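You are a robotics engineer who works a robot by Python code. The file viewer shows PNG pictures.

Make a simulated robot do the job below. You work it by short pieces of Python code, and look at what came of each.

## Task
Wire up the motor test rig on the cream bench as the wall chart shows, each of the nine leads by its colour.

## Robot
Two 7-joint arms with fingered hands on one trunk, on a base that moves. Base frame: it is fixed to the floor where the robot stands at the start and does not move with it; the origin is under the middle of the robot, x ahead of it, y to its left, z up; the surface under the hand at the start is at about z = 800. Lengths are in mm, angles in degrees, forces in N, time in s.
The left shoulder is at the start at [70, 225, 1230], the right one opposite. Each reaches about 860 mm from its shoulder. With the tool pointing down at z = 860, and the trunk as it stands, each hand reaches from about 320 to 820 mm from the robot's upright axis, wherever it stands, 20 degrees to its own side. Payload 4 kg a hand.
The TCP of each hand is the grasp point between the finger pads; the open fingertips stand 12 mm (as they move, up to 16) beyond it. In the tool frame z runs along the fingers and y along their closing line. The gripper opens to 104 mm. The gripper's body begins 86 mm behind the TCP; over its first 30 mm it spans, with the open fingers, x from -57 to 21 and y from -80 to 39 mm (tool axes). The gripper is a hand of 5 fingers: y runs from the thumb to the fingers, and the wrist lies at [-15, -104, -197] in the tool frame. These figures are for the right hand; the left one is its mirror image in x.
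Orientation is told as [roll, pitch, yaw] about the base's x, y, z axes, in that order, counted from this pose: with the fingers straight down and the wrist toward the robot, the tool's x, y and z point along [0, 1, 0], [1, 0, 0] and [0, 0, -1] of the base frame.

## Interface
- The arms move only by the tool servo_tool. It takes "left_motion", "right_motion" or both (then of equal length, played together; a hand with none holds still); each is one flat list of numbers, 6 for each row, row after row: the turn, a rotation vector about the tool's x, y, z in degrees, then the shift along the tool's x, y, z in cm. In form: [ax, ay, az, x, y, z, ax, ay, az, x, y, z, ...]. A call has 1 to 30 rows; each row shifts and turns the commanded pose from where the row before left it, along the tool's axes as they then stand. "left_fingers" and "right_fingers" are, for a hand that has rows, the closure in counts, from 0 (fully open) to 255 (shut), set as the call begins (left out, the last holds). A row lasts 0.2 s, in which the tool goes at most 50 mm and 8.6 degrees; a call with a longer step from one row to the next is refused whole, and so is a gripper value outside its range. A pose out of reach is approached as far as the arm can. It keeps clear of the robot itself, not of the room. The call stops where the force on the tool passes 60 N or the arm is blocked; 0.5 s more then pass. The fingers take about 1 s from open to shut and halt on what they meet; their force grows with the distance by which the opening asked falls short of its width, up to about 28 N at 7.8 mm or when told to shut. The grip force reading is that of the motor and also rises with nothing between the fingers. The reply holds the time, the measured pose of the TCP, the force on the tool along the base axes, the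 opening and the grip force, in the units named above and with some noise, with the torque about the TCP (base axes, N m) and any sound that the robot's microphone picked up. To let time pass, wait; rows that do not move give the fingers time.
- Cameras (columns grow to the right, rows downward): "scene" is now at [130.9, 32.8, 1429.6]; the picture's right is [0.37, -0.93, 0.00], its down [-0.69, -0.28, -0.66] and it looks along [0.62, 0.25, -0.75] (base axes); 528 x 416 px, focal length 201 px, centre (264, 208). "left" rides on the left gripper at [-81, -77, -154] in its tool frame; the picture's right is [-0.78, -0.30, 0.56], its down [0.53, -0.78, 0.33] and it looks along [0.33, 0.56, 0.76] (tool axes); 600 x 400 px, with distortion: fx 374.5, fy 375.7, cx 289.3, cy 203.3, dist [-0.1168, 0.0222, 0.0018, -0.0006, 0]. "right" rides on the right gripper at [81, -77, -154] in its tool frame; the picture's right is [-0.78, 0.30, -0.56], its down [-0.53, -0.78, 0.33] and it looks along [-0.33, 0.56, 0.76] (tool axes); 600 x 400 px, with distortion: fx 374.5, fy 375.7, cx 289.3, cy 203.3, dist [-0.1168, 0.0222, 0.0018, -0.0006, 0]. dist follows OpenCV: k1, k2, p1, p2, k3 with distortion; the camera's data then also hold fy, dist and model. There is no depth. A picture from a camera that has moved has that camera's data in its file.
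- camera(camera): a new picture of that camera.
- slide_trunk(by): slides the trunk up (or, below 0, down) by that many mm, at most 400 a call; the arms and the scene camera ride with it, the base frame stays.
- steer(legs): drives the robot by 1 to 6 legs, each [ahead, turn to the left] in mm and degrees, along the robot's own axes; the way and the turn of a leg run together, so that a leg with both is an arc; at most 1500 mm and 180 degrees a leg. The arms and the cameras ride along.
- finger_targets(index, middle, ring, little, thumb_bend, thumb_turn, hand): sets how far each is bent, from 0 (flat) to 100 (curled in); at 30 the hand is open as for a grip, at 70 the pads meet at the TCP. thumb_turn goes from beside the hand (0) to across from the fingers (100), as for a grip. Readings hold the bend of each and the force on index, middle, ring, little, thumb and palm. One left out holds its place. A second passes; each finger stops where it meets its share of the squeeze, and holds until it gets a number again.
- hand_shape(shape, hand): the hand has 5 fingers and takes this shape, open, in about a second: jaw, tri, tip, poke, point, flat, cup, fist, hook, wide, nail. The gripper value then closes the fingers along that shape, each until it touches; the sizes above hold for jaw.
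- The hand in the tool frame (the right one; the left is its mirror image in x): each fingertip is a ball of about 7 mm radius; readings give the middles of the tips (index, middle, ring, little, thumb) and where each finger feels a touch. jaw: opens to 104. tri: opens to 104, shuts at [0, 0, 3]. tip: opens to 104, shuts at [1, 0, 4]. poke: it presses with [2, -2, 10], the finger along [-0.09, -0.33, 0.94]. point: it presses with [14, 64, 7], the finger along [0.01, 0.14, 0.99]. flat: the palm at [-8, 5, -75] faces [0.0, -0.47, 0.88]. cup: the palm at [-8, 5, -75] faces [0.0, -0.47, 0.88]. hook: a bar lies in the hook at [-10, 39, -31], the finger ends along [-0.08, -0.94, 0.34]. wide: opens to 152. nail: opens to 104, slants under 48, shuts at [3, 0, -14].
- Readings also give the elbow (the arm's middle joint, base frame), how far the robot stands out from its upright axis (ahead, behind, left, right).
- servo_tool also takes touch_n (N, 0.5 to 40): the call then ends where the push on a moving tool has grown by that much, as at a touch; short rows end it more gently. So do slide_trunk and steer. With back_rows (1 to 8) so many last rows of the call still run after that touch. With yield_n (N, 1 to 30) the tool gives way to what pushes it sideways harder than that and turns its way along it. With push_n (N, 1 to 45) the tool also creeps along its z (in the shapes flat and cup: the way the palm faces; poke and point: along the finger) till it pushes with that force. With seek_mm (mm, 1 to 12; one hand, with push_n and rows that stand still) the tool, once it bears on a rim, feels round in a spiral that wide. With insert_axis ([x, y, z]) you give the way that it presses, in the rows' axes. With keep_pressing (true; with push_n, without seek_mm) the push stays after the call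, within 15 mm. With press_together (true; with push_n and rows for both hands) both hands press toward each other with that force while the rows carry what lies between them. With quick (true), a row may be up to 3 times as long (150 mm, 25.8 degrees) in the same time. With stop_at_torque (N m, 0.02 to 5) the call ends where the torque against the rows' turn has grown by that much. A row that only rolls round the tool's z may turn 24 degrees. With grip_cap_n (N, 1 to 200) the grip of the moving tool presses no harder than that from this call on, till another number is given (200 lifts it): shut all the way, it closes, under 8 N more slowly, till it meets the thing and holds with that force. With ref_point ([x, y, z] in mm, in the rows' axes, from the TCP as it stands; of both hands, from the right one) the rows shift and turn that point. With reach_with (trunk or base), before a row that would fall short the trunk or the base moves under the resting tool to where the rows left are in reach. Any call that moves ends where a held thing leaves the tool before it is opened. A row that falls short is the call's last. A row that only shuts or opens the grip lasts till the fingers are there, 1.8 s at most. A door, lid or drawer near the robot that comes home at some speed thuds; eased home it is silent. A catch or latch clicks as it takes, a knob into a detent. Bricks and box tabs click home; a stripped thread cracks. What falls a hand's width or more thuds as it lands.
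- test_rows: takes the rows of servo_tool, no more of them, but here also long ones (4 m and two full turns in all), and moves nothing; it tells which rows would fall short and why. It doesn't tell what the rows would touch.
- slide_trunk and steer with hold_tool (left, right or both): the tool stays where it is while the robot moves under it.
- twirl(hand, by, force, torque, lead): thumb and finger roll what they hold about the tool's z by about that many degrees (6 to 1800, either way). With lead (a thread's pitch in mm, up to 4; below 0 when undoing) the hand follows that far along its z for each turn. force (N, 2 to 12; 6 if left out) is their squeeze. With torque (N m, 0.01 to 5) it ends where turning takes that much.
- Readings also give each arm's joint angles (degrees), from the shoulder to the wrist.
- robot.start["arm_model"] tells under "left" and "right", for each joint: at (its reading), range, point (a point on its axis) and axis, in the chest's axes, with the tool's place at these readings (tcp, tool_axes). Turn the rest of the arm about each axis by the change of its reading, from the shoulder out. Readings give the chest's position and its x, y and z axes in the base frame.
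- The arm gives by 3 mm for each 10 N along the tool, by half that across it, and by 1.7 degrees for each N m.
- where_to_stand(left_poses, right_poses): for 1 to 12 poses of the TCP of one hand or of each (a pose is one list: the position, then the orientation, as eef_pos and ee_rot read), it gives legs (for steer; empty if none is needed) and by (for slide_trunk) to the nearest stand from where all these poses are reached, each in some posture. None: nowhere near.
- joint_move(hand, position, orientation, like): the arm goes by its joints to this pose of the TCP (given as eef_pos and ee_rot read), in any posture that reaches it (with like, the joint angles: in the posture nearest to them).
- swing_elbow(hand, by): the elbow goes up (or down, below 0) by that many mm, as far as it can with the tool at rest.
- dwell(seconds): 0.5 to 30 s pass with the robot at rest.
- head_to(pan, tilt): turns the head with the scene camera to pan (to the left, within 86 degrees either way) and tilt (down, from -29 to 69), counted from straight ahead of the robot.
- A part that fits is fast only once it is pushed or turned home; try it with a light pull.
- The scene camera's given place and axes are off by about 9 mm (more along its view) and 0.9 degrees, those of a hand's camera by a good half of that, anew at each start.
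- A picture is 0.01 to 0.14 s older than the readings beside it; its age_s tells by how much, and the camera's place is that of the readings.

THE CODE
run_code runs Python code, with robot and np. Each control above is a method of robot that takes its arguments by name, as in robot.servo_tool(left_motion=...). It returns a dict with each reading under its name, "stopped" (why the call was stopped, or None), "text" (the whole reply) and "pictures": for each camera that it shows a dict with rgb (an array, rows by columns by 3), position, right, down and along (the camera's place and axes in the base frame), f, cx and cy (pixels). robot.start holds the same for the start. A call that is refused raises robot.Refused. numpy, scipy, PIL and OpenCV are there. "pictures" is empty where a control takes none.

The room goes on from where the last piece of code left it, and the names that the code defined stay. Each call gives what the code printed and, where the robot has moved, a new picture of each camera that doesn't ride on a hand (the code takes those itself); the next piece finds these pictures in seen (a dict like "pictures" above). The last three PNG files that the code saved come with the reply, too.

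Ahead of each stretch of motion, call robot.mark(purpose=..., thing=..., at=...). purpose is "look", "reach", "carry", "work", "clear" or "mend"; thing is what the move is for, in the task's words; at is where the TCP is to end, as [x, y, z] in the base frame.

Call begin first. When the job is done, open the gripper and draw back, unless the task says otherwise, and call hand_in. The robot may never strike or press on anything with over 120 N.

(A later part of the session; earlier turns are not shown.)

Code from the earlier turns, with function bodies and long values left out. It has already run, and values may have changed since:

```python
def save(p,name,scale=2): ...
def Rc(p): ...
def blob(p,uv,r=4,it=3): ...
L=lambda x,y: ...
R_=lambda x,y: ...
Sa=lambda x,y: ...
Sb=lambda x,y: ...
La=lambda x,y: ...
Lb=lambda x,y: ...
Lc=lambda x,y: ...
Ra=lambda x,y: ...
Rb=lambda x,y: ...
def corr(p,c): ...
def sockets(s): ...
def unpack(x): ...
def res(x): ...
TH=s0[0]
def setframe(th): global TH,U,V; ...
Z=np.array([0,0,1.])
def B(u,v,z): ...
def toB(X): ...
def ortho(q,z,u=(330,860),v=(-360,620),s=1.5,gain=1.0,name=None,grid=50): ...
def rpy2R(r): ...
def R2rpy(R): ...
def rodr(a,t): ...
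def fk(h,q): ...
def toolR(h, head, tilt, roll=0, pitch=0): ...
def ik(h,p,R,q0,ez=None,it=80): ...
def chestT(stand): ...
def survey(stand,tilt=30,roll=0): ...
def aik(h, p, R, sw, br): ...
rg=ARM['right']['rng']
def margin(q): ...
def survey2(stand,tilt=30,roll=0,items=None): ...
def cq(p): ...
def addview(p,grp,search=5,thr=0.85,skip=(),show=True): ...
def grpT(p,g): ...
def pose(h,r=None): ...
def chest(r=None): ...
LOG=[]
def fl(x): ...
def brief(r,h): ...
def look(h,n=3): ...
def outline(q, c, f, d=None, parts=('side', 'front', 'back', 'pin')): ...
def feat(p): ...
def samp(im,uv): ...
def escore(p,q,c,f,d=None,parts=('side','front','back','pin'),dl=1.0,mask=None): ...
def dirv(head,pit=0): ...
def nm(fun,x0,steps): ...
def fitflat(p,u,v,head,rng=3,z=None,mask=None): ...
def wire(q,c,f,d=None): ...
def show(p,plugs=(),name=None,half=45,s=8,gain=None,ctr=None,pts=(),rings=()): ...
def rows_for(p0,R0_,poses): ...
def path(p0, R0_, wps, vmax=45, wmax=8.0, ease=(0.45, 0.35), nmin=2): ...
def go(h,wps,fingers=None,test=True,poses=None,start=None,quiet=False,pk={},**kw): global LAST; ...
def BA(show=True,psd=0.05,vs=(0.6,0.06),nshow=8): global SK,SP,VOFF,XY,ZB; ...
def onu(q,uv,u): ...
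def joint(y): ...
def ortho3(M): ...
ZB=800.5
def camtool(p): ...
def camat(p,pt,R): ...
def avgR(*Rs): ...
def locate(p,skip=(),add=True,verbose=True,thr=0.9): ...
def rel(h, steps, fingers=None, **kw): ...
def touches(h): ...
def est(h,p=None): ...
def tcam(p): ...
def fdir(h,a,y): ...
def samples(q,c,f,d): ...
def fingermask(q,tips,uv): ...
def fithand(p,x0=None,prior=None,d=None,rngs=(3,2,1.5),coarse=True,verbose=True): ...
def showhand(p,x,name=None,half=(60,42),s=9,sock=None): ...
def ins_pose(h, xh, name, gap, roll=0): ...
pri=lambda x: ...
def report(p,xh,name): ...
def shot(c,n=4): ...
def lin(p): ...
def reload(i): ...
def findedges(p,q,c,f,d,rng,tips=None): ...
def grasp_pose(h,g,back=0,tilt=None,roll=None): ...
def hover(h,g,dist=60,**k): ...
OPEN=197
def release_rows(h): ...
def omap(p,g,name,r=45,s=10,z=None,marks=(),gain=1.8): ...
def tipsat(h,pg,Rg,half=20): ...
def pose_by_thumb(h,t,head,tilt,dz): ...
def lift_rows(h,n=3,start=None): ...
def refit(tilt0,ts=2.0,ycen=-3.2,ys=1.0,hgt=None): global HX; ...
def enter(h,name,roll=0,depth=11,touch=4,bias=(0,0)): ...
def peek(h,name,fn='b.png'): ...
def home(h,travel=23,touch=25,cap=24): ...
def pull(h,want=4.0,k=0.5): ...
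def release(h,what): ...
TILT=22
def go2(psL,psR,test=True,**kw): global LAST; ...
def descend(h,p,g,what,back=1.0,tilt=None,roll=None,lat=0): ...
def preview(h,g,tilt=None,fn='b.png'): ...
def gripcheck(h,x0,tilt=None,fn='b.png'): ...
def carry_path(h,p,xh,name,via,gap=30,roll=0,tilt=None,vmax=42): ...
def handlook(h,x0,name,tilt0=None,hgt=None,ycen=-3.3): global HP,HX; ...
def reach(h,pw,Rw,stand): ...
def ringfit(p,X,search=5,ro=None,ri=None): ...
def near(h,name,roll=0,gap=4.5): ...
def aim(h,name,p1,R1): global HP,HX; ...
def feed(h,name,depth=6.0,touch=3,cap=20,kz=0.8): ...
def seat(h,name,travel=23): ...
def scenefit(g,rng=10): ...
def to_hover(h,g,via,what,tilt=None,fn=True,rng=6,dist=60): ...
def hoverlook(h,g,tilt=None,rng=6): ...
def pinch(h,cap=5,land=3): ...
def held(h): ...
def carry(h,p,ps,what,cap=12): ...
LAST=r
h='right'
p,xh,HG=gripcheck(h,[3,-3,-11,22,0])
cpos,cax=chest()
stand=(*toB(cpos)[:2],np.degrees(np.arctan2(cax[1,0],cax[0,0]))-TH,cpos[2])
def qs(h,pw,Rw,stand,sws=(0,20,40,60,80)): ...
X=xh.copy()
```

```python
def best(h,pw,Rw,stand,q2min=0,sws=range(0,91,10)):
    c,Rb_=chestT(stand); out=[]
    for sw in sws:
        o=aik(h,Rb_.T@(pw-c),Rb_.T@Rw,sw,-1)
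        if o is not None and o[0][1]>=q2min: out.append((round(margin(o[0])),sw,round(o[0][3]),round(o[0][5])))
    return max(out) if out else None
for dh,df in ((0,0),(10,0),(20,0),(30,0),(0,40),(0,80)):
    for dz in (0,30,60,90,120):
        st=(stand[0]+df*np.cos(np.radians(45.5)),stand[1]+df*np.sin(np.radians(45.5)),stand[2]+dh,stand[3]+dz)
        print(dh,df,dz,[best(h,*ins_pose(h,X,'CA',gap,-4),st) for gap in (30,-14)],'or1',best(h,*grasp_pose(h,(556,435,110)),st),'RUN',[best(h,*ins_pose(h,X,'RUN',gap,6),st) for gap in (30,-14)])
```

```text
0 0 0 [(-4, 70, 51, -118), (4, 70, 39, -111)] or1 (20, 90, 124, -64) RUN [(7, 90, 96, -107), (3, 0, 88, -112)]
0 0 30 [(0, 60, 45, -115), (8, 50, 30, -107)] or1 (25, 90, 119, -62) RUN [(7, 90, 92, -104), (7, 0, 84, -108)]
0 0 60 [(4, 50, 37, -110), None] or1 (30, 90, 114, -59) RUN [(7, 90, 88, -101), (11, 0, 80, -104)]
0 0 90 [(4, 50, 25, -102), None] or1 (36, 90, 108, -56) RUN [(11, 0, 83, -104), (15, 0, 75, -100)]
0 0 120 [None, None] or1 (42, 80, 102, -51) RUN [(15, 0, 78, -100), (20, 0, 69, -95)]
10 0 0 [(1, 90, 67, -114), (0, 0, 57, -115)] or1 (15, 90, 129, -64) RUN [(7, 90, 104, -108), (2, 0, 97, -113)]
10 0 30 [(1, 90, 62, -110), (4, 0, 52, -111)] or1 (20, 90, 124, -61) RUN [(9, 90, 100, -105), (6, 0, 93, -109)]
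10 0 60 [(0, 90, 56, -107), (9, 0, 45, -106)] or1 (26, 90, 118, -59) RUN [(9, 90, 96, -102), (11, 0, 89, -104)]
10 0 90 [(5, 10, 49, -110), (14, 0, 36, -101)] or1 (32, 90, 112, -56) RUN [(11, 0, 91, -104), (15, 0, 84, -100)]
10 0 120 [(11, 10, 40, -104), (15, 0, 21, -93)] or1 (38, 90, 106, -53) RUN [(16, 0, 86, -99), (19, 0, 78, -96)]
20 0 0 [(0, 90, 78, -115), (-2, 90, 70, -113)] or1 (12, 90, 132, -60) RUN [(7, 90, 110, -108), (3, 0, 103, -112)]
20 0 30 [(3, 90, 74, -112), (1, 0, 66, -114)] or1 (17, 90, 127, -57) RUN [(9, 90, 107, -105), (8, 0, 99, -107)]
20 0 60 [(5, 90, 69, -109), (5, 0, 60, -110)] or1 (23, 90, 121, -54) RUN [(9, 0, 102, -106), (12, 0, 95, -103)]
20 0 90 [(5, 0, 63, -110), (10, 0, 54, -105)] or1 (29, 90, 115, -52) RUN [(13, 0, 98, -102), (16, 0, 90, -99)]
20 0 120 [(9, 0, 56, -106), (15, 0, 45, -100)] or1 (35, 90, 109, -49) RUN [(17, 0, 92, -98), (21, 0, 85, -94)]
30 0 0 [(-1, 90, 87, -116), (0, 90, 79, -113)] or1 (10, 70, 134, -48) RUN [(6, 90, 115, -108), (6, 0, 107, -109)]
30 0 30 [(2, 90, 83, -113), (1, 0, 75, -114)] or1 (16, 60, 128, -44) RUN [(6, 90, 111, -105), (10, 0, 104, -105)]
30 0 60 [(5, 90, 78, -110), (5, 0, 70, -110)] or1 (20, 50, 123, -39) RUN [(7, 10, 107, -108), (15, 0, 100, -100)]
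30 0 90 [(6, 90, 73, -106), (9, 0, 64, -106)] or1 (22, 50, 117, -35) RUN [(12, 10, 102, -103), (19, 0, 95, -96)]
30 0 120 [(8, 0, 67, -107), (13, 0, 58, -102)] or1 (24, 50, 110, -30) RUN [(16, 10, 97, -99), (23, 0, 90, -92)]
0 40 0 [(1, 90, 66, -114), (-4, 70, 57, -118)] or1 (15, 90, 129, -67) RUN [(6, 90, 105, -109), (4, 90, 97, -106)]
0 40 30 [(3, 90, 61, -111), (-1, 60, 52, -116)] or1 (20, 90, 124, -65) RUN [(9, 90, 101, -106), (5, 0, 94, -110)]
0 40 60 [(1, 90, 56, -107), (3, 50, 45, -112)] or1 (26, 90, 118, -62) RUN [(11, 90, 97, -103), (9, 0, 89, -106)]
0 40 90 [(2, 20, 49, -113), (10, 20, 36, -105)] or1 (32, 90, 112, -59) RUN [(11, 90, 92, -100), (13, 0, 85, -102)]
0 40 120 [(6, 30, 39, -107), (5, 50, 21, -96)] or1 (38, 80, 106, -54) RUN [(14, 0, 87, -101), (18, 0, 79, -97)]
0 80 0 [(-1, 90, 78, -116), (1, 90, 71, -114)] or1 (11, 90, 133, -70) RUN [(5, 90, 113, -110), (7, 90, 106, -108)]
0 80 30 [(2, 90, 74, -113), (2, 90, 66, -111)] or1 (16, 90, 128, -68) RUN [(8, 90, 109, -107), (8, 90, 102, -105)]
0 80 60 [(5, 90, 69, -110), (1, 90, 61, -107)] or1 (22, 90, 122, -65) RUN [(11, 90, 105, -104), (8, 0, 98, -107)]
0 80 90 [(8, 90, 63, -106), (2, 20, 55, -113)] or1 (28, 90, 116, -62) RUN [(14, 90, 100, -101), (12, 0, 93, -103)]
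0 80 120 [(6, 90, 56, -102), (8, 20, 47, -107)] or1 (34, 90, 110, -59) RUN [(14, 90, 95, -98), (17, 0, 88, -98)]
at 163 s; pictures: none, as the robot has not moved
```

```python
robot.mark(purpose='carry',thing='orange lead, first plug',at=fl(ins_pose(h,X,'CA',30,-4)[0]))
r=go(h,None,poses=lift_rows(h,2,p['est']),start=p['est'],grip_cap_n=12,fingers=255,test=False,quiet=True)
LAST=robot.slide_trunk(by=100); brief(LAST,h); print(held(h))
if held(h):
    LAST=robot.steer(legs=[[0,15]],hold_tool='right'); brief(LAST,h); touches(h)
def getstand():
    cpos,cax=chest(); return (*toB(cpos)[:2],np.degrees(np.arctan2(cax[1,0],cax[0,0]))-TH,cpos[2])
stand=getstand(); print(stand)
p=look(h); locate(p); save(p,'a.png',2)
ps=carry_path(h,p,xh,'CA',[(590,450,895,70),(665,492,880,22)],roll=-4)
```

```text
t 165.7 stop None | tcp [514.38 422.58 907.3 ] rpy [21.9, 0.0, 35.7] | F [-0.75 -0.13 -0.6 ] gap 4.5 grip 11.9 ff [10.0, 0.0, 0.0, 0.1, 10.0, 0.0] 
   q [-24.1, 14.2, -11.1, 130.9, -3.0, -63.3, 50.3] elb [ 313.15   29.84 1029.8 ] chest 1328.6 tips [5.7, 7.4, -13.0] [2.4, -12.4, -14.6]
    {'right_touch': [[5.1, 3.5, -10.9], None, None, None, [4.7, -8.4, -11.2]]}
True
t 168.7 stop None | tcp [512.12 423.02 906.3 ] rpy [22.1, 0.2, 36.0] | F [-0.1   0.02 -0.4 ] gap 4.4 grip 11.9 ff [10.0, 0.1, 0.0, 0.0, 10.0, 0.0] 
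   q [-40.5, 13.4, 3.6, 136.8, -2.7, -56.4, 57.2] elb [ 328.79   13.7  1069.3 ] chest 1328.6 tips [5.7, 7.4, -13.0] [3.0, -12.8, -14.4]
    {'right_touch': [[6.0, 2.9, -11.3], None, None, None, [4.6, -7.5, -11.5]]}
   touch 0 [6.0, 2.9, -11.3] z 919.0
   touch 4 [4.6, -7.5, -11.5] z 918.7
(np.float64(126.38030525020751), np.float64(272.0796729725769), np.float64(60.67463542073652), np.float64(1328.6))
  rings ['CA', 'RUN', 'LOW', 'MID'] shift [ 0.36 -0.53  0.49] rot [-0.01 -0.04 -0.02] res 0.08
20 every row is in reach
at 169 s; pictures: scene, a.png
```

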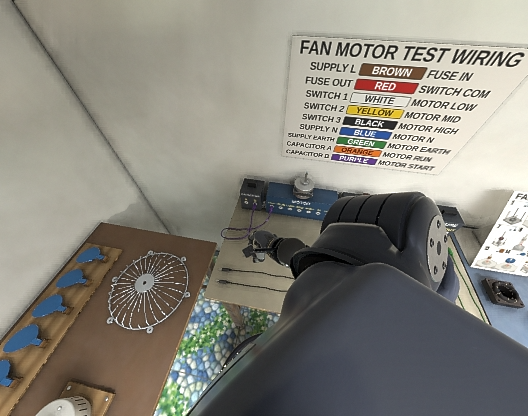

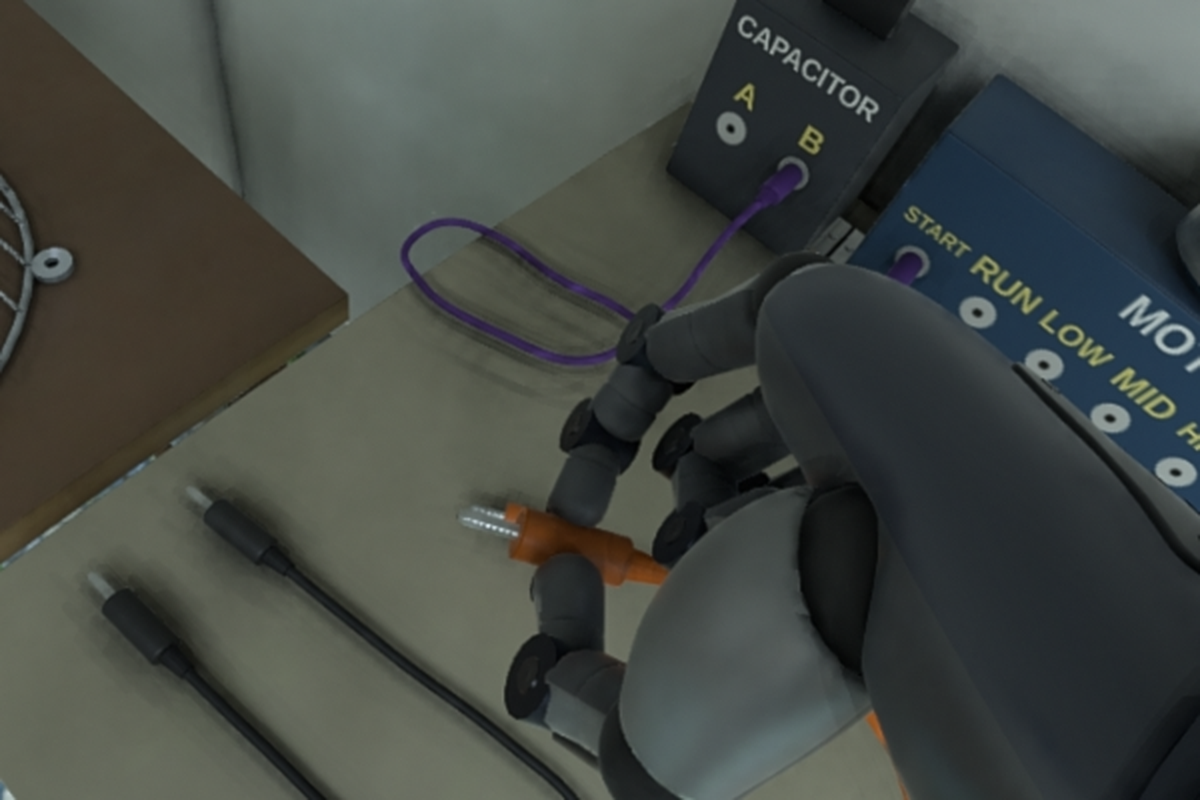

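```python
def carry_path(h,p,xh,name,via,gap=30,roll=0,tilt=None,vmax=42,lift=3):
    X=xh.copy(); X[3]=tilt or TILT; pI,RI_=ins_pose(h,X,name,gap,roll)
    lr=lift_rows(h,lift,p['est']) if lift else []
    wps=[(B(*w[:3]),toolR(h,w[3],X[3],w[4] if len(w)>4 else 0)) for w in via]+[(pI-U*25+Z*10,RI_),(pI,RI_)]
    ps=lr+path(*(lr[-1] if lr else p['est']),wps,vmax=vmax,ease=(0.35,0.3))
    pe=ins_pose(h,X,name,-20,roll)
    t=robot.test_rows(**{h+'_motion':rows_for(*p['est'],(ps+[pe])[-30:] if len(ps)<30 else ps)})['text']; print(len(ps),t.split('\n')[0]); return ps
ps=carry_path(h,p,xh,'CA',[(590,450,898,70),(665,492,878,22)],roll=-4,lift=0)
carry(h,p,ps,'orange lead to CAPACITOR A')
p,xh=handlook(h,xh,'CA',hgt=HG-0.3)
```

```text
17 every row is in reach
t 172.5 stop None | tcp [720.15 508.2  834.9 ] rpy [22.2, -4.2, -77.5] | F [-0.27  0.58 -1.1 ] gap 4.4 grip 11.9 ff [10.1, 0.0, 0.1, 0.1, 9.8, 0.0] 
   q [30.6, 0.3, 9.4, 54.0, -45.5, -106.3, 146.7] elb [ 452.03  379.35 1052.7 ] chest 1328.7 tips [5.7, 7.4, -13.0] [3.3, -13.4, -15.1]
    {"right joints allow a turn about the tool's z of": [40.0, -360.0], 'right_touch': [[7.0, 2.7, -10.1], None, None, None, [6.3, -8.1, -11.3]]}
   rows 17 miss [-1.14  0.23 -0.94] [-0.17 -0.17 -0.06]
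   touch 0 [7.0, 2.7, -10.1] z 847.1
   touch 4 [6.3, -8.1, -11.3] z 847.1
  rings ['CA'] shift [ 1.03 -0.22  0.28] rot [ 0. -0. -0.] res 0.06
  in hand [  4.18  -2.74 -10.8   26.83   1.81  -0.04  -0.2 ] sd [0.44 0.37 0.74 3.18 1.47] n [25, 12, 8, 15] tip [27.72 -1.91  1.11]
  in hand [  4.7   -3.08 -11.43  23.22   0.16  -0.06  -0.18] sd [0.32 0.28 0.54 1.65 0.84] n [25, 12, 8, 14] tip [28.96 -3.   -1.02]
  tip-socket (u,v,z) [-27.21  -0.17  -2.09] yaw -1.3 pitch -1.0
at 173 s; pictures: scene, a.png
```

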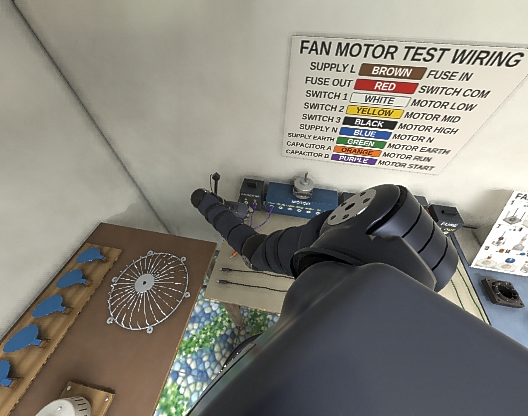

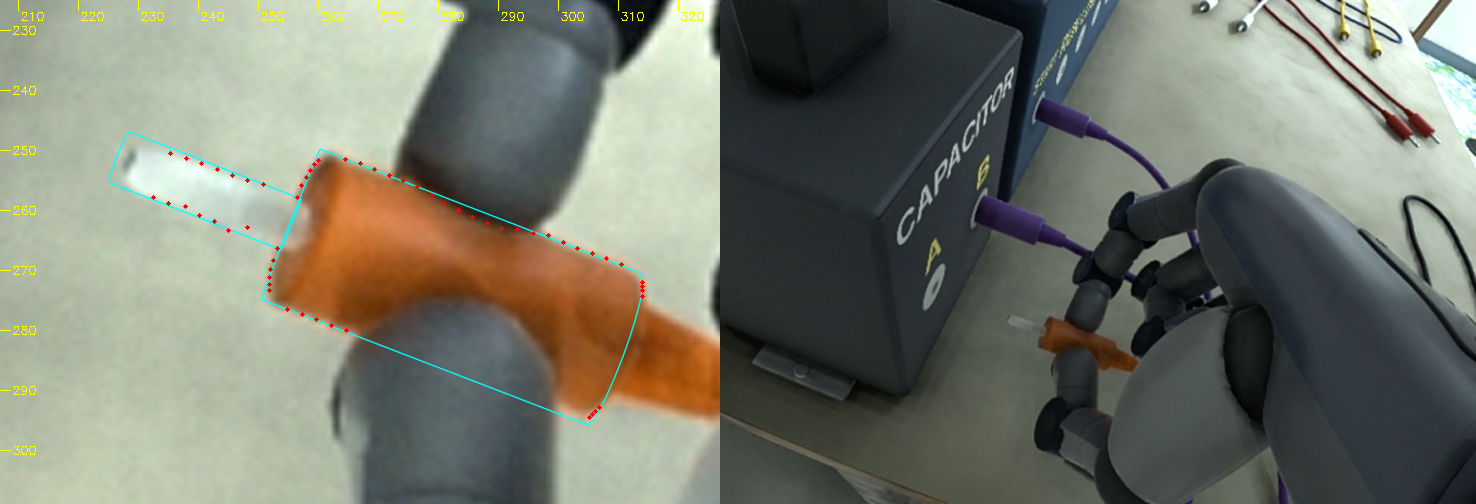

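```python
robot.mark(purpose='work',thing='orange lead into CAPACITOR A',at=fl(ins_pose(h,HX,'CA',-13.6,-4)[0]))
d=near(h,'CA',roll=-4); brief(LAST,h); save(HP,'a.png',2)
```

```text
readings-commanded [-0.02 -0.6  -0.25] ring (array([ 0.99, -0.53]), np.float64(0.89)) shift [ 0.29  0.32 -0.13]
  in hand [  4.7   -3.08 -11.44  23.38   0.12  -0.05  -0.18] sd [0.14 0.15 0.25 0.67 0.49] n [24, 12, 8, 16] tip [28.93 -3.03 -0.96]
  tip-socket (u,v,z) [-4.2  -0.02 -0.41] yaw -0.0 pitch -0.3
t 173.9 stop None | tcp [745.67 507.36 836.5 ] rpy [23.0, -4.0, -76.2] | F [ 0.66 -0.67 -0.3 ] gap 4.4 grip 12.3 ff [10.1, 0.0, 0.0, 0.1, 9.9, 0.0] 
   q [32.4, 2.2, 9.5, 50.9, -45.1, -103.6, 146.1] elb [ 466.3   381.76 1059.8 ] chest 1328.7 tips [5.7, 7.4, -13.0] [3.3, -13.4, -15.1]
    {"right joints allow a turn about the tool's z of": [40.0, -360.0], 'right_touch': [[7.2, 2.7, -10.2], None, None, None, [5.7, -7.6, -11.2]]}
at 174 s; pictures: scene, b.png, a.png
```

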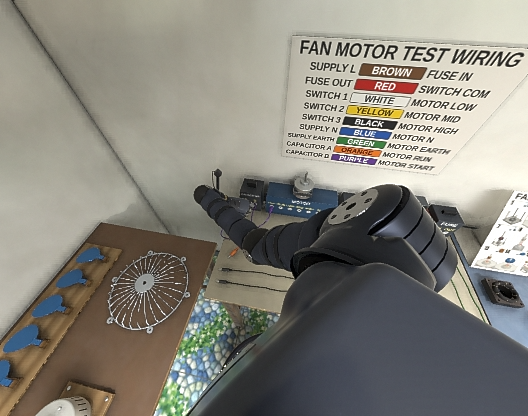

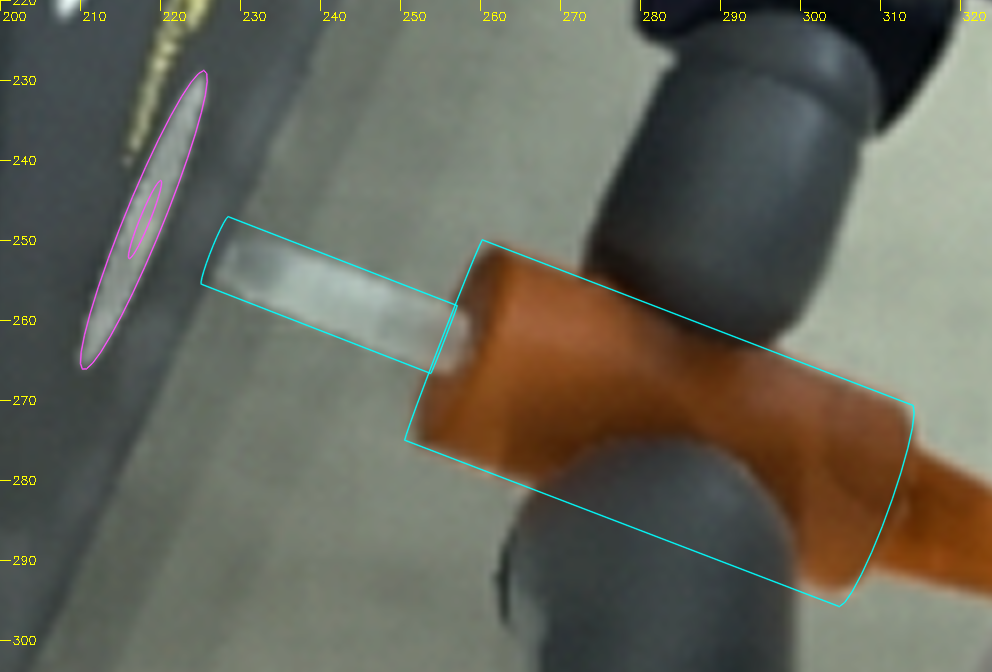

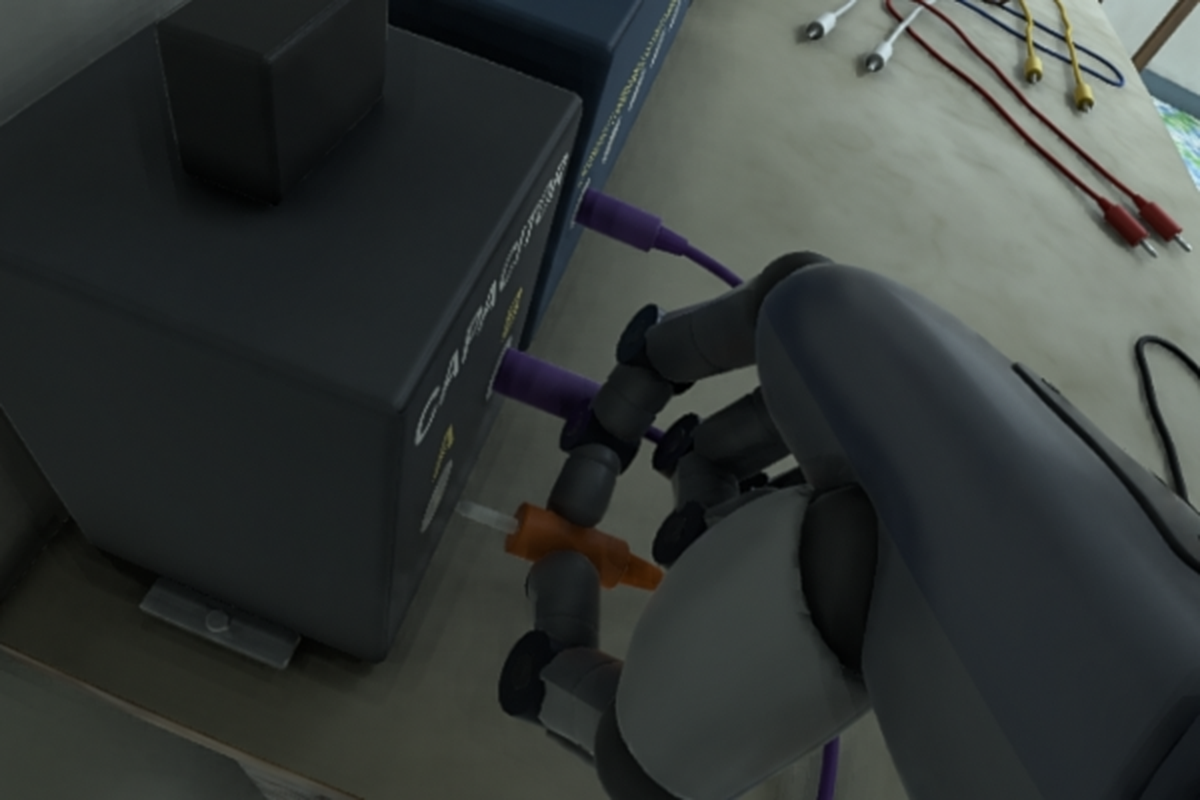

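```python
dd,slip=feed(h,'CA')
```

```text
tip-socket (u,v,z) [-4.2  -0.02 -0.41] yaw -0.0 pitch -0.3
t 176.1 stop stopped in row 7 (right hand): the force on the tool changed by as much as was asked; the commanded pose now lies on the row's line, as far along as the tool got | tcp [755.66 508.23 836.4 ] rpy [23.0, -4.0, -76.2] | F [-1.65 -0.01 -1.2 ] gap 3.6 grip 20.1 ff [18.9, 0.0, 0.0, 0.0, 18.6, 0.1] 
   q [33.9, 3.1, 9.8, 48.3, -44.9, -102.3, 146.3] elb [ 471.72  387.13 1065.4 ] chest 1328.7 tips [4.0, 6.9, -13.7] [2.8, -12.2, -14.5]
    {"right joints allow a turn about the tool's z of": [40.0, -360.0], 'stopped in row 7 (right hand)': "the force on the tool changed by as much as was asked; the commanded pose now lies on the row's line, as far along as the tool got", 'right_touch': [[3.2, 3.1, -10.5], None, None, None, [4.5, -8.3, -11.0]]}
   rows 7 miss [-0.22  0.88 -0.44] [0. 0. 0.]
   touch 0 [3.2, 3.1, -10.5] z 847.5
   touch 4 [4.5, -8.3, -11.0] z 847.7
  in hand [  2.32  -2.7  -11.36  23.13   1.91  -0.1   -0.11] sd [0.23 0.21 0.4  0.92 0.56] n [22, 15, 8, 12] tip [26.58 -1.81 -1.  ]
  tip-socket (u,v,z) [ 3.64 -1.18 -1.39] yaw -1.8 pitch 0.0
  slip in hand 2.2
at 176 s; pictures: scene, b.png
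```

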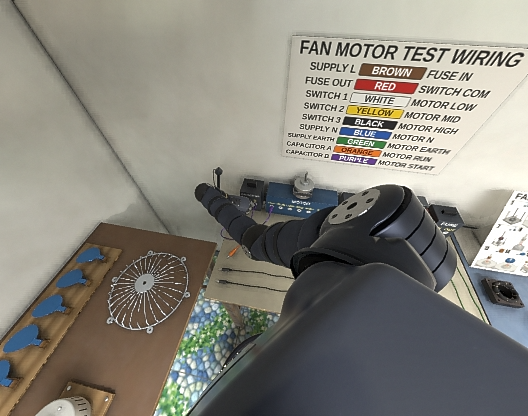

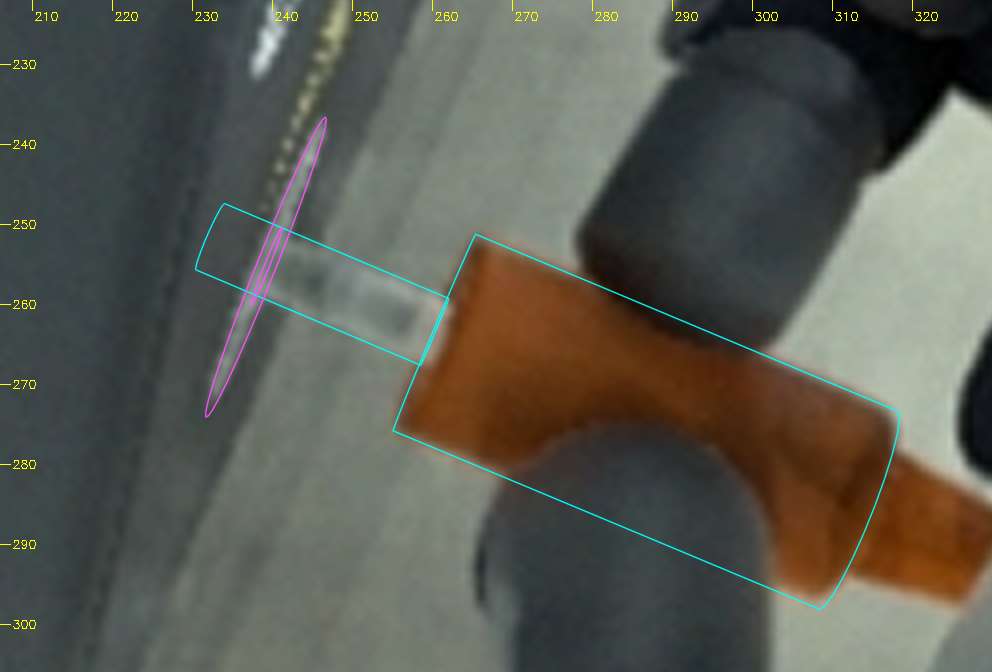

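```python
ok=seat(h,'CA',23); print(ok); save(LOG[-1],'a.png',2)
```

```text
t 178.9 stop None | tcp [769.53 508.57 839.1 ] rpy [22.8, -4.1, -76.4] | F [-15.42  -0.79   3.  ] gap 3.1 grip 24.0 ff [25.4, 0.0, 0.0, 0.0, 24.3, 0.0] 
   q [36.9, 4.6, 10.3, 43.3, -44.4, -100.5, 146.7] elb [ 486.67  392.36 1076.2 ] chest 1328.7 tips [4.0, 6.9, -13.7] [-0.7, -12.2, -16.4]
    {"right joints allow a turn about the tool's z of": [40.0, -350.0], 'heard': 'snap', 'right_touch': [[2.8, 4.7, -11.2], None, None, None, [0.0, -6.8, -12.2]]}
   rows 12 miss [-9.13  0.34  2.7 ] [-0.14  0.17 -0.21]
   touch 0 [2.8, 4.7, -11.2] z 850.8
   touch 4 [0.0, -6.8, -12.2] z 849.8
t 180.0 stop None | tcp [767.81 507.86 839.  ] rpy [23.0, -4.1, -76.4] | F [2.34 1.59 1.5 ] gap 2.8 grip 23.5 ff [23.4, 0.0, 0.0, 0.0, 24.8, 0.0] 
   q [35.7, 4.1, 10.2, 45.6, -44.7, -101.2, 146.3] elb [ 479.28  388.59 1075.8 ] chest 1329.2 tips [4.0, 6.9, -13.7] [0.7, -12.5, -15.1]
    {"right joints allow a turn about the tool's z of": [40.0, -350.0], 'left_mean force': [0.07, -0.08, 0.03], 'right_mean force': [2.08, 0.92, 1.84], 'right_touch': [[3.0, 3.7, -9.7], None, None, None, [1.8, -8.3, -10.9]]}
   rows 5 miss [ 9.94 -0.72 -0.1 ] [ 0.05 -0.19  0.01]
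  pull 2.2 N
True
at 180 s; pictures: scene, b.png, a.png
```

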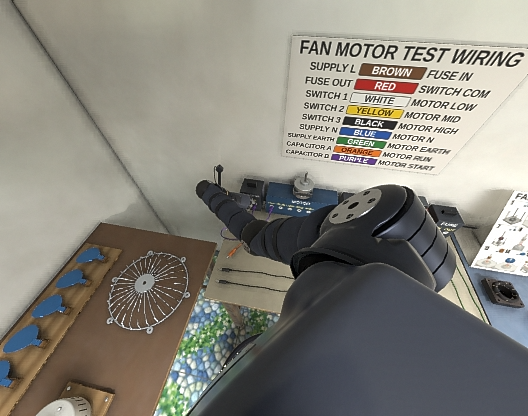

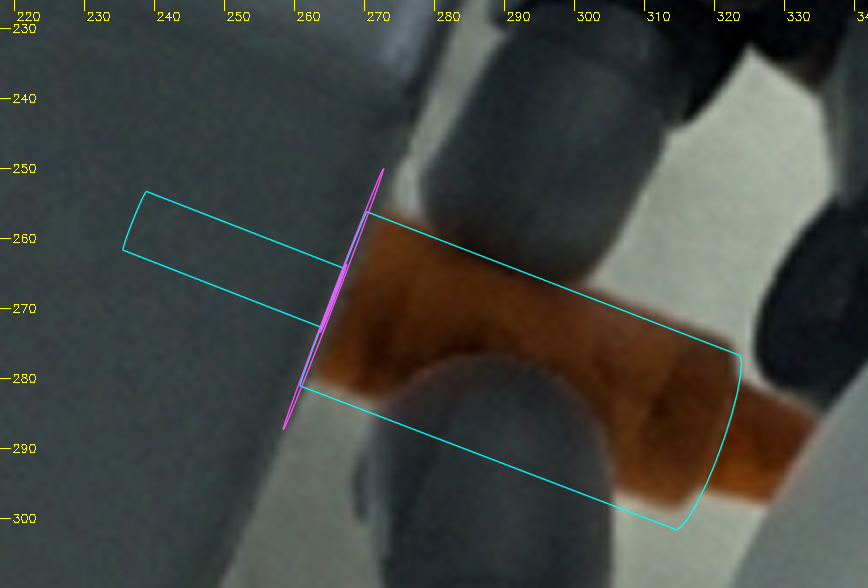

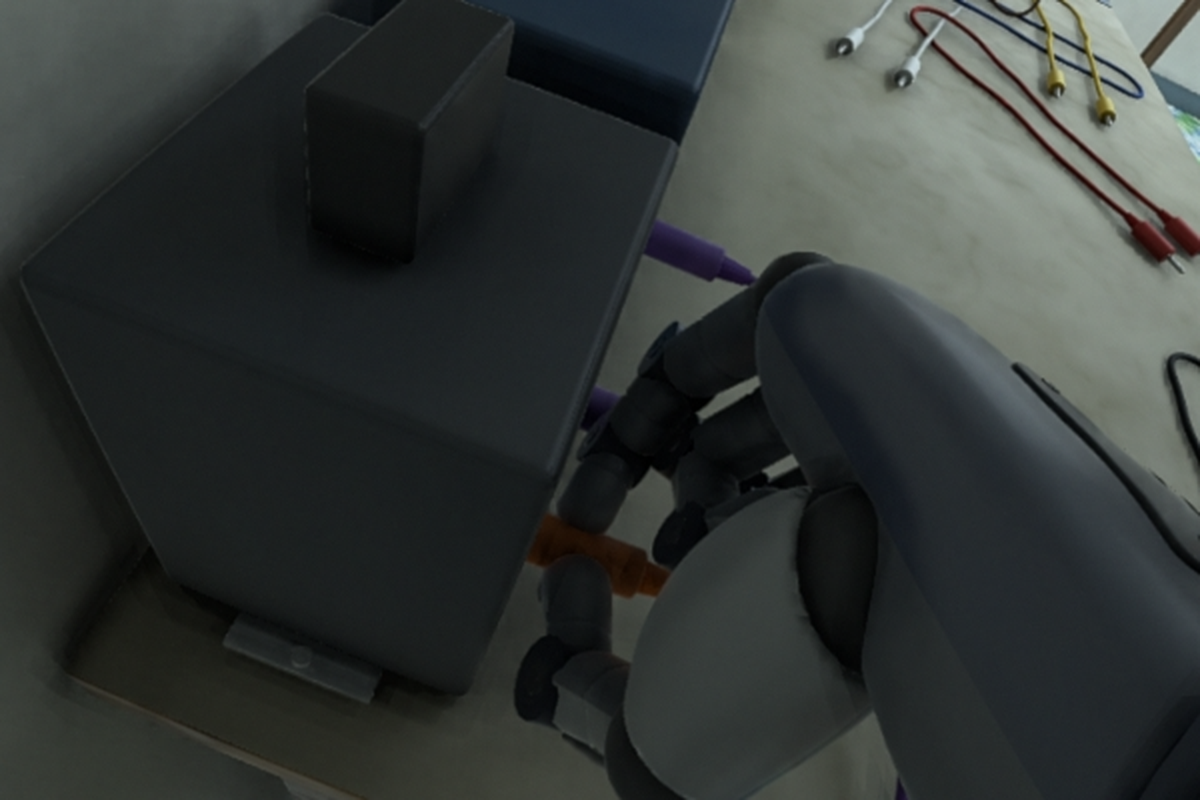

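```python
def release(h,what,op=222,up=16):
    p,R=pose(h); F=np.array(LAST.get(h+'_mean force',[0,0,0]))@U; a=p+U*max(F,0)*0.4
    rr=[(a,R),(a,R),(a+Z*4-U*0.5,R),(a+Z*up-U*4,R)]
    robot.mark(purpose='clear',thing=what,at=fl(rr[-1][0]))
    r=go(h,None,poses=rr,fingers=op,grip_cap_n=5,test=False); touches(h); return r
release(h,'orange lead at CAPACITOR A')
p=look(h); locate(p); save(p,'a.png',2)
sc=shot('scene',4); ortho(cq(sc),ZB+5,u=(400,800),v=(150,620),s=2,name='b.png');
```

```text
t 181.9 stop None | tcp [761.22 506.98 851.8 ] rpy [23.0, -4.1, -76.4] | F [-1.65  0.4   1.1 ] gap 15.0 grip 0.1 ff [0.0, 0.0, 0.0, 0.1, 0.1, 0.0] 
   q [34.0, 3.5, 9.9, 51.1, -45.1, -104.2, 143.9] elb [ 475.27  386.07 1061.6 ] chest 1329.2 tips [3.1, 14.9, -14.1] [1.5, -14.8, -14.9]
    {"right joints allow a turn about the tool's z of": [40.0, -360.0]}
   rows 4 miss [-3.49 -0.87 -3.2 ] [0. 0. 0.]
at 182 s; pictures: scene, a.png, b.png
```

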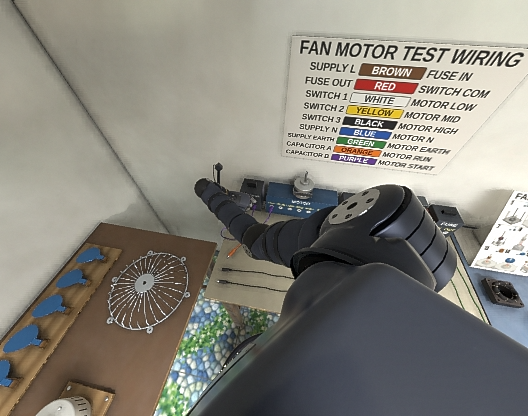

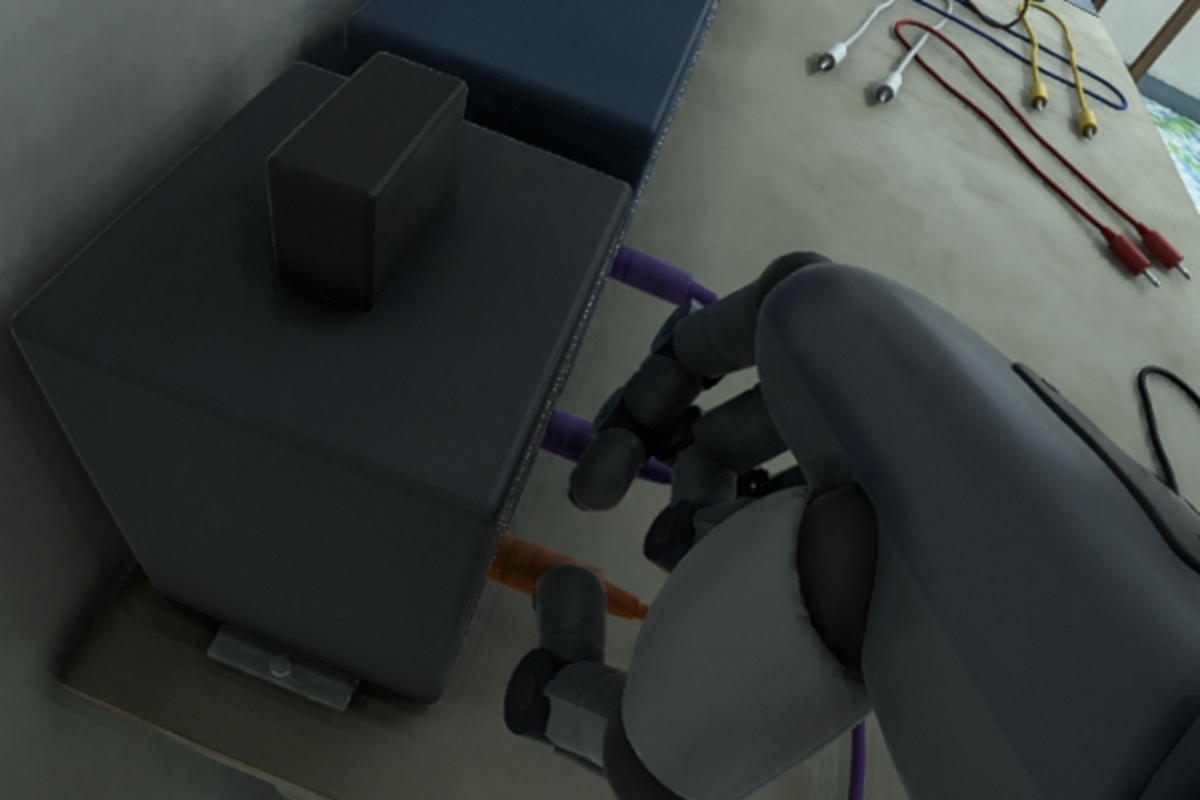

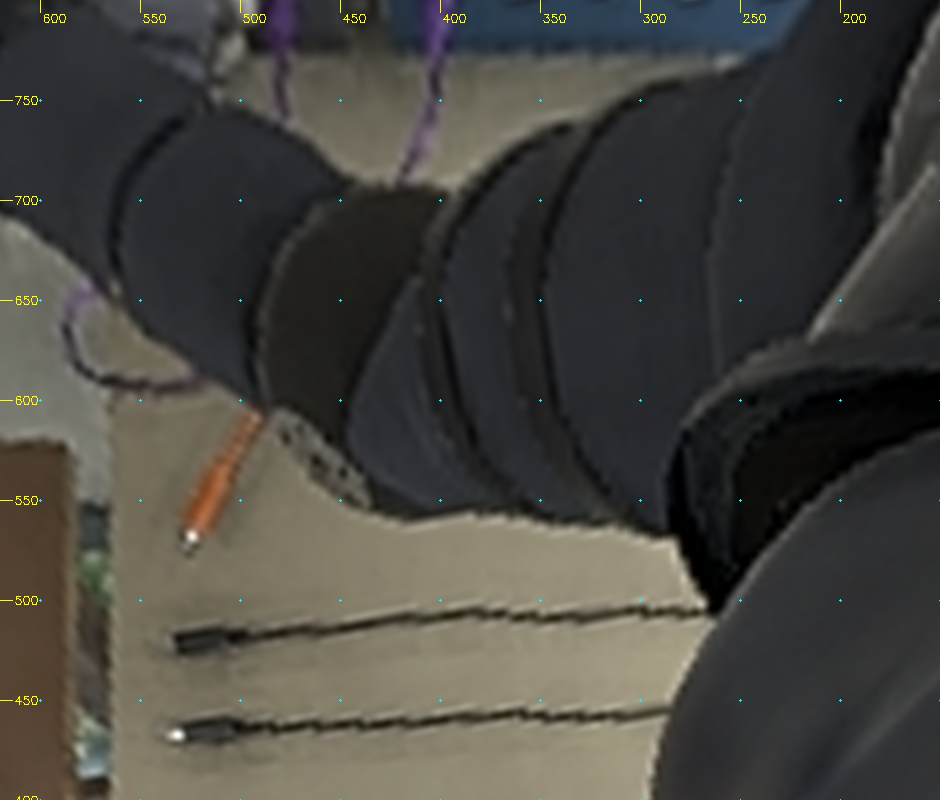

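```python
stand=getstand(); g=(548,518,152)
qs(h,*grasp_pose(h,g),stand); qs(h,*hover(h,g),stand)
print([best(h,*ins_pose(h,HX,'RUN',gap,6),stand) for gap in (30,-14)])
```

```text
sw 0 [ -9.  -4.  23.  98.  36. -64. -27.] elbow [  36. -210. -328.] margin 19
   sw 20 [-13.  10.  10.  98.  41. -54. -12.] elbow [  14. -286. -320.] margin 33
   sw 40 [-14.  25.  -3.  98.  44. -44.   3.] elbow [  16. -362. -296.] margin 46
   sw 60 [-11.  39. -19.  98.  42. -33.  21.] elbow [  39. -428. -259.] margin 46
   sw 80 [ -1.  52. -40.  98.  31. -24.  47.] elbow [  83. -477. -214.] margin 46
   sw 0 [ -7.  -4.  28. 107.  35. -75. -24.] elbow [  46. -213. -329.] margin 19
   sw 20 [-13.  11.  15. 107.  42. -65. -10.] elbow [  16. -292. -319.] margin 34
   sw 40 [-16.  26.   4. 107.  46. -53.   4.] elbow [   9. -371. -290.] margin 37
   sw 60 [-15.  42.  -9. 107.  46. -41.  20.] elbow [  26. -442. -246.] margin 37
   sw 80 [ -7.  56. -28. 107.  41. -30.  40.] elbow [  64. -495. -191.] margin 37
[(15, 0, 94, -100), (18, 0, 87, -97)]
at 182 s; pictures: none, as the robot has not moved
```

```python
def to_hover(h,g,via,what,tilt=None,fn=True,rng=6,dist=60,fingers=OPEN):
    tilt=tilt or TILT; ph,Rh=hover(h,g,dist,tilt=tilt); p0,R0_=pose(h)
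    wps=[(B(*w[:3]),toolR(h,w[3],tilt,w[4] if len(w)>4 else 0)) for w in via]+[(ph,Rh)]
    robot.mark(purpose='reach',thing=what,at=fl(grasp_pose(h,g,tilt=tilt)[0]))
    r=go(h,wps,pk=dict(ease=(0.45,0.35)),fingers=fingers)
    if r is None: return None,None
    return hoverlook(h,g,tilt,rng)
p,g=to_hover(h,g,[(715,503,892,8),(630,500,895,75)],'orange lead, second plug',rng=8)
save(p,'b.png',2)
```

```text
t 186.7 stop None | tcp [565.96 509.27 853.  ] rpy [22.1, -0.1, 75.7] | F [-0.82 -0.42 -0.3 ] gap 23.0 grip 0.0 ff [0.0, 0.0, 0.1, 0.0, 0.1, 0.0] 
   q [-4.5, 59.2, -32.1, 107.3, 39.1, -27.7, 44.8] elb [ 601.04   86.18 1151.7 ] chest 1329.2 tips [1.3, 19.1, -13.3] [2.7, -20.1, -16.1]
    {"right joints allow a turn about the tool's z of": [150.0, -10.0]}
   rows 22 miss [ 0.42 -0.09  1.8 ] [0.12 0.07 0.07]
  plug [548.08 517.87 153.13] 3.76
at 187 s; pictures: scene, a.png, b.png
```

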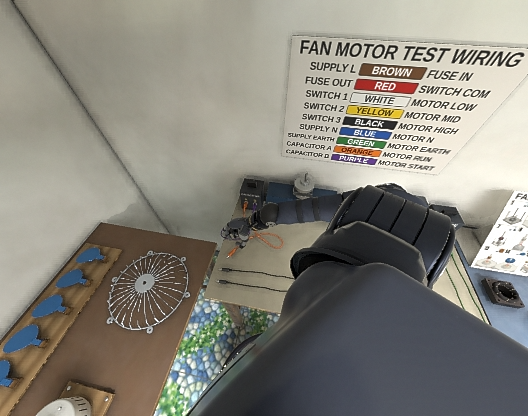

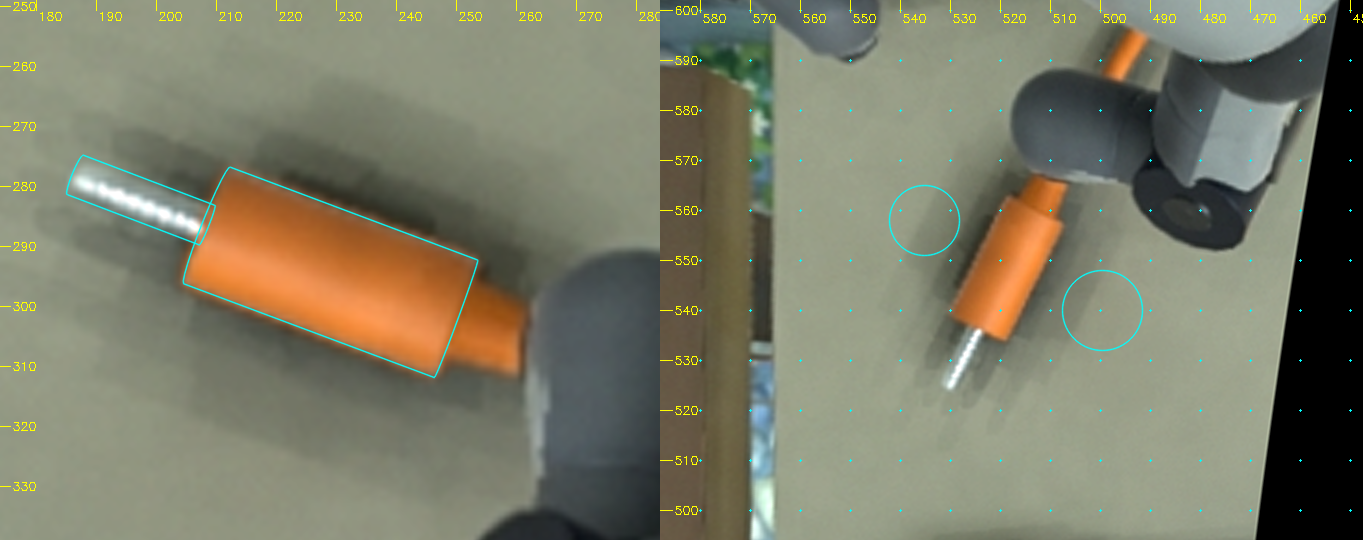

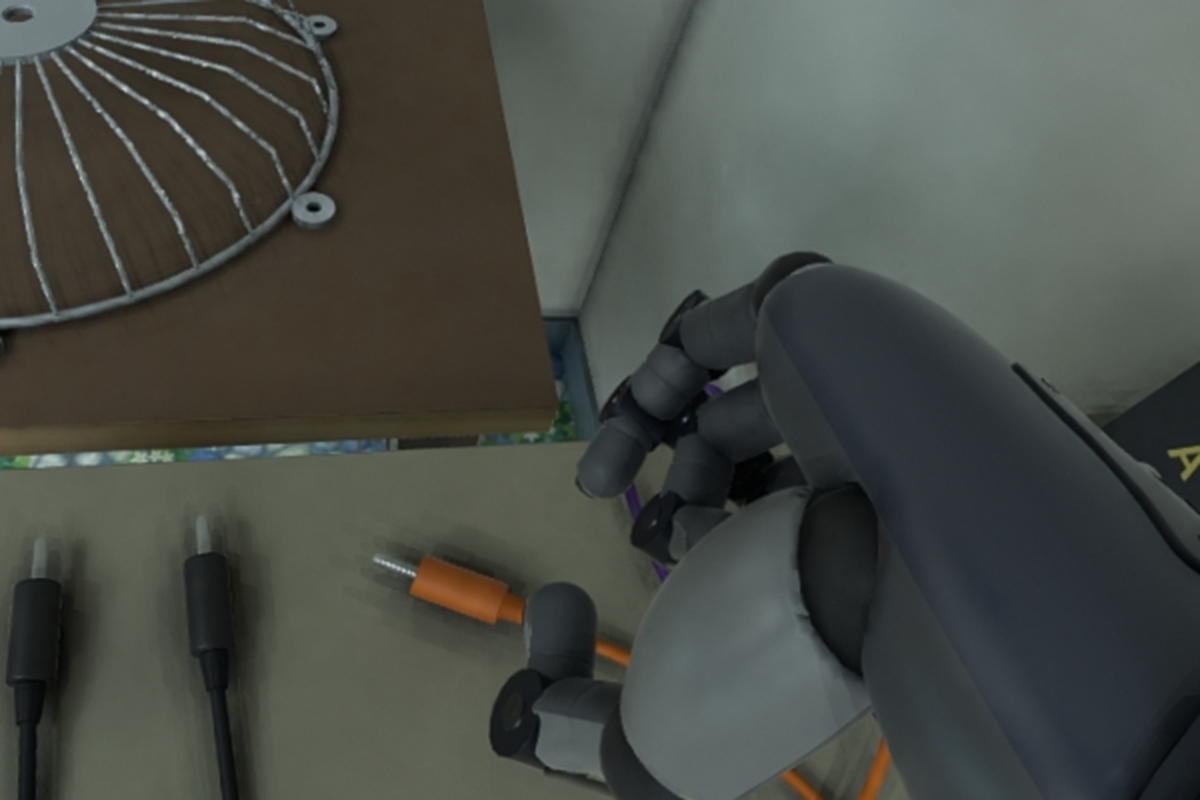

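```python
sc=shot('scene',4); ortho(cq(sc),ZB+4,u=(400,800),v=(200,620),s=2,name='a.png')
pg,Rg=descend(h,p,g,'orange lead, second plug')
p,xh=preview(h,g)
```

```text
t 188.2 stop None | tcp [547.31 518.52 797.2 ] rpy [21.9, -0.5, 76.8] | F [ 0.37 -0.19  0.1 ] gap 23.0 grip 0.1 ff [0.0, 0.0, 0.0, 0.1, 0.0, 0.0] 
   q [-2.8, 50.9, -36.1, 98.7, 35.3, -24.2, 40.7] elb [ 574.73  105.42 1111.5 ] chest 1329.2 tips [1.3, 19.1, -13.3] [2.7, -20.1, -16.1]
    {"right joints allow a turn about the tool's z of": [130.0, -10.0]}
   rows 6 miss [ 0.68 -0.75  0.13] [ 0.46 -0.21  0.03]
  in hand [ 2.33 -0.06 -8.36 21.71 -0.19 -0.01 -0.47] sd [0.15 0.14 0.26 0.86 0.51] n [40, 15, 8, 13] tip [26.86 -0.14  1.41]
  plug from pinch centre: along 1.9, side(+index) 0.5, tips above touch 2.0
at 188 s; pictures: scene, a.png, b.png
```

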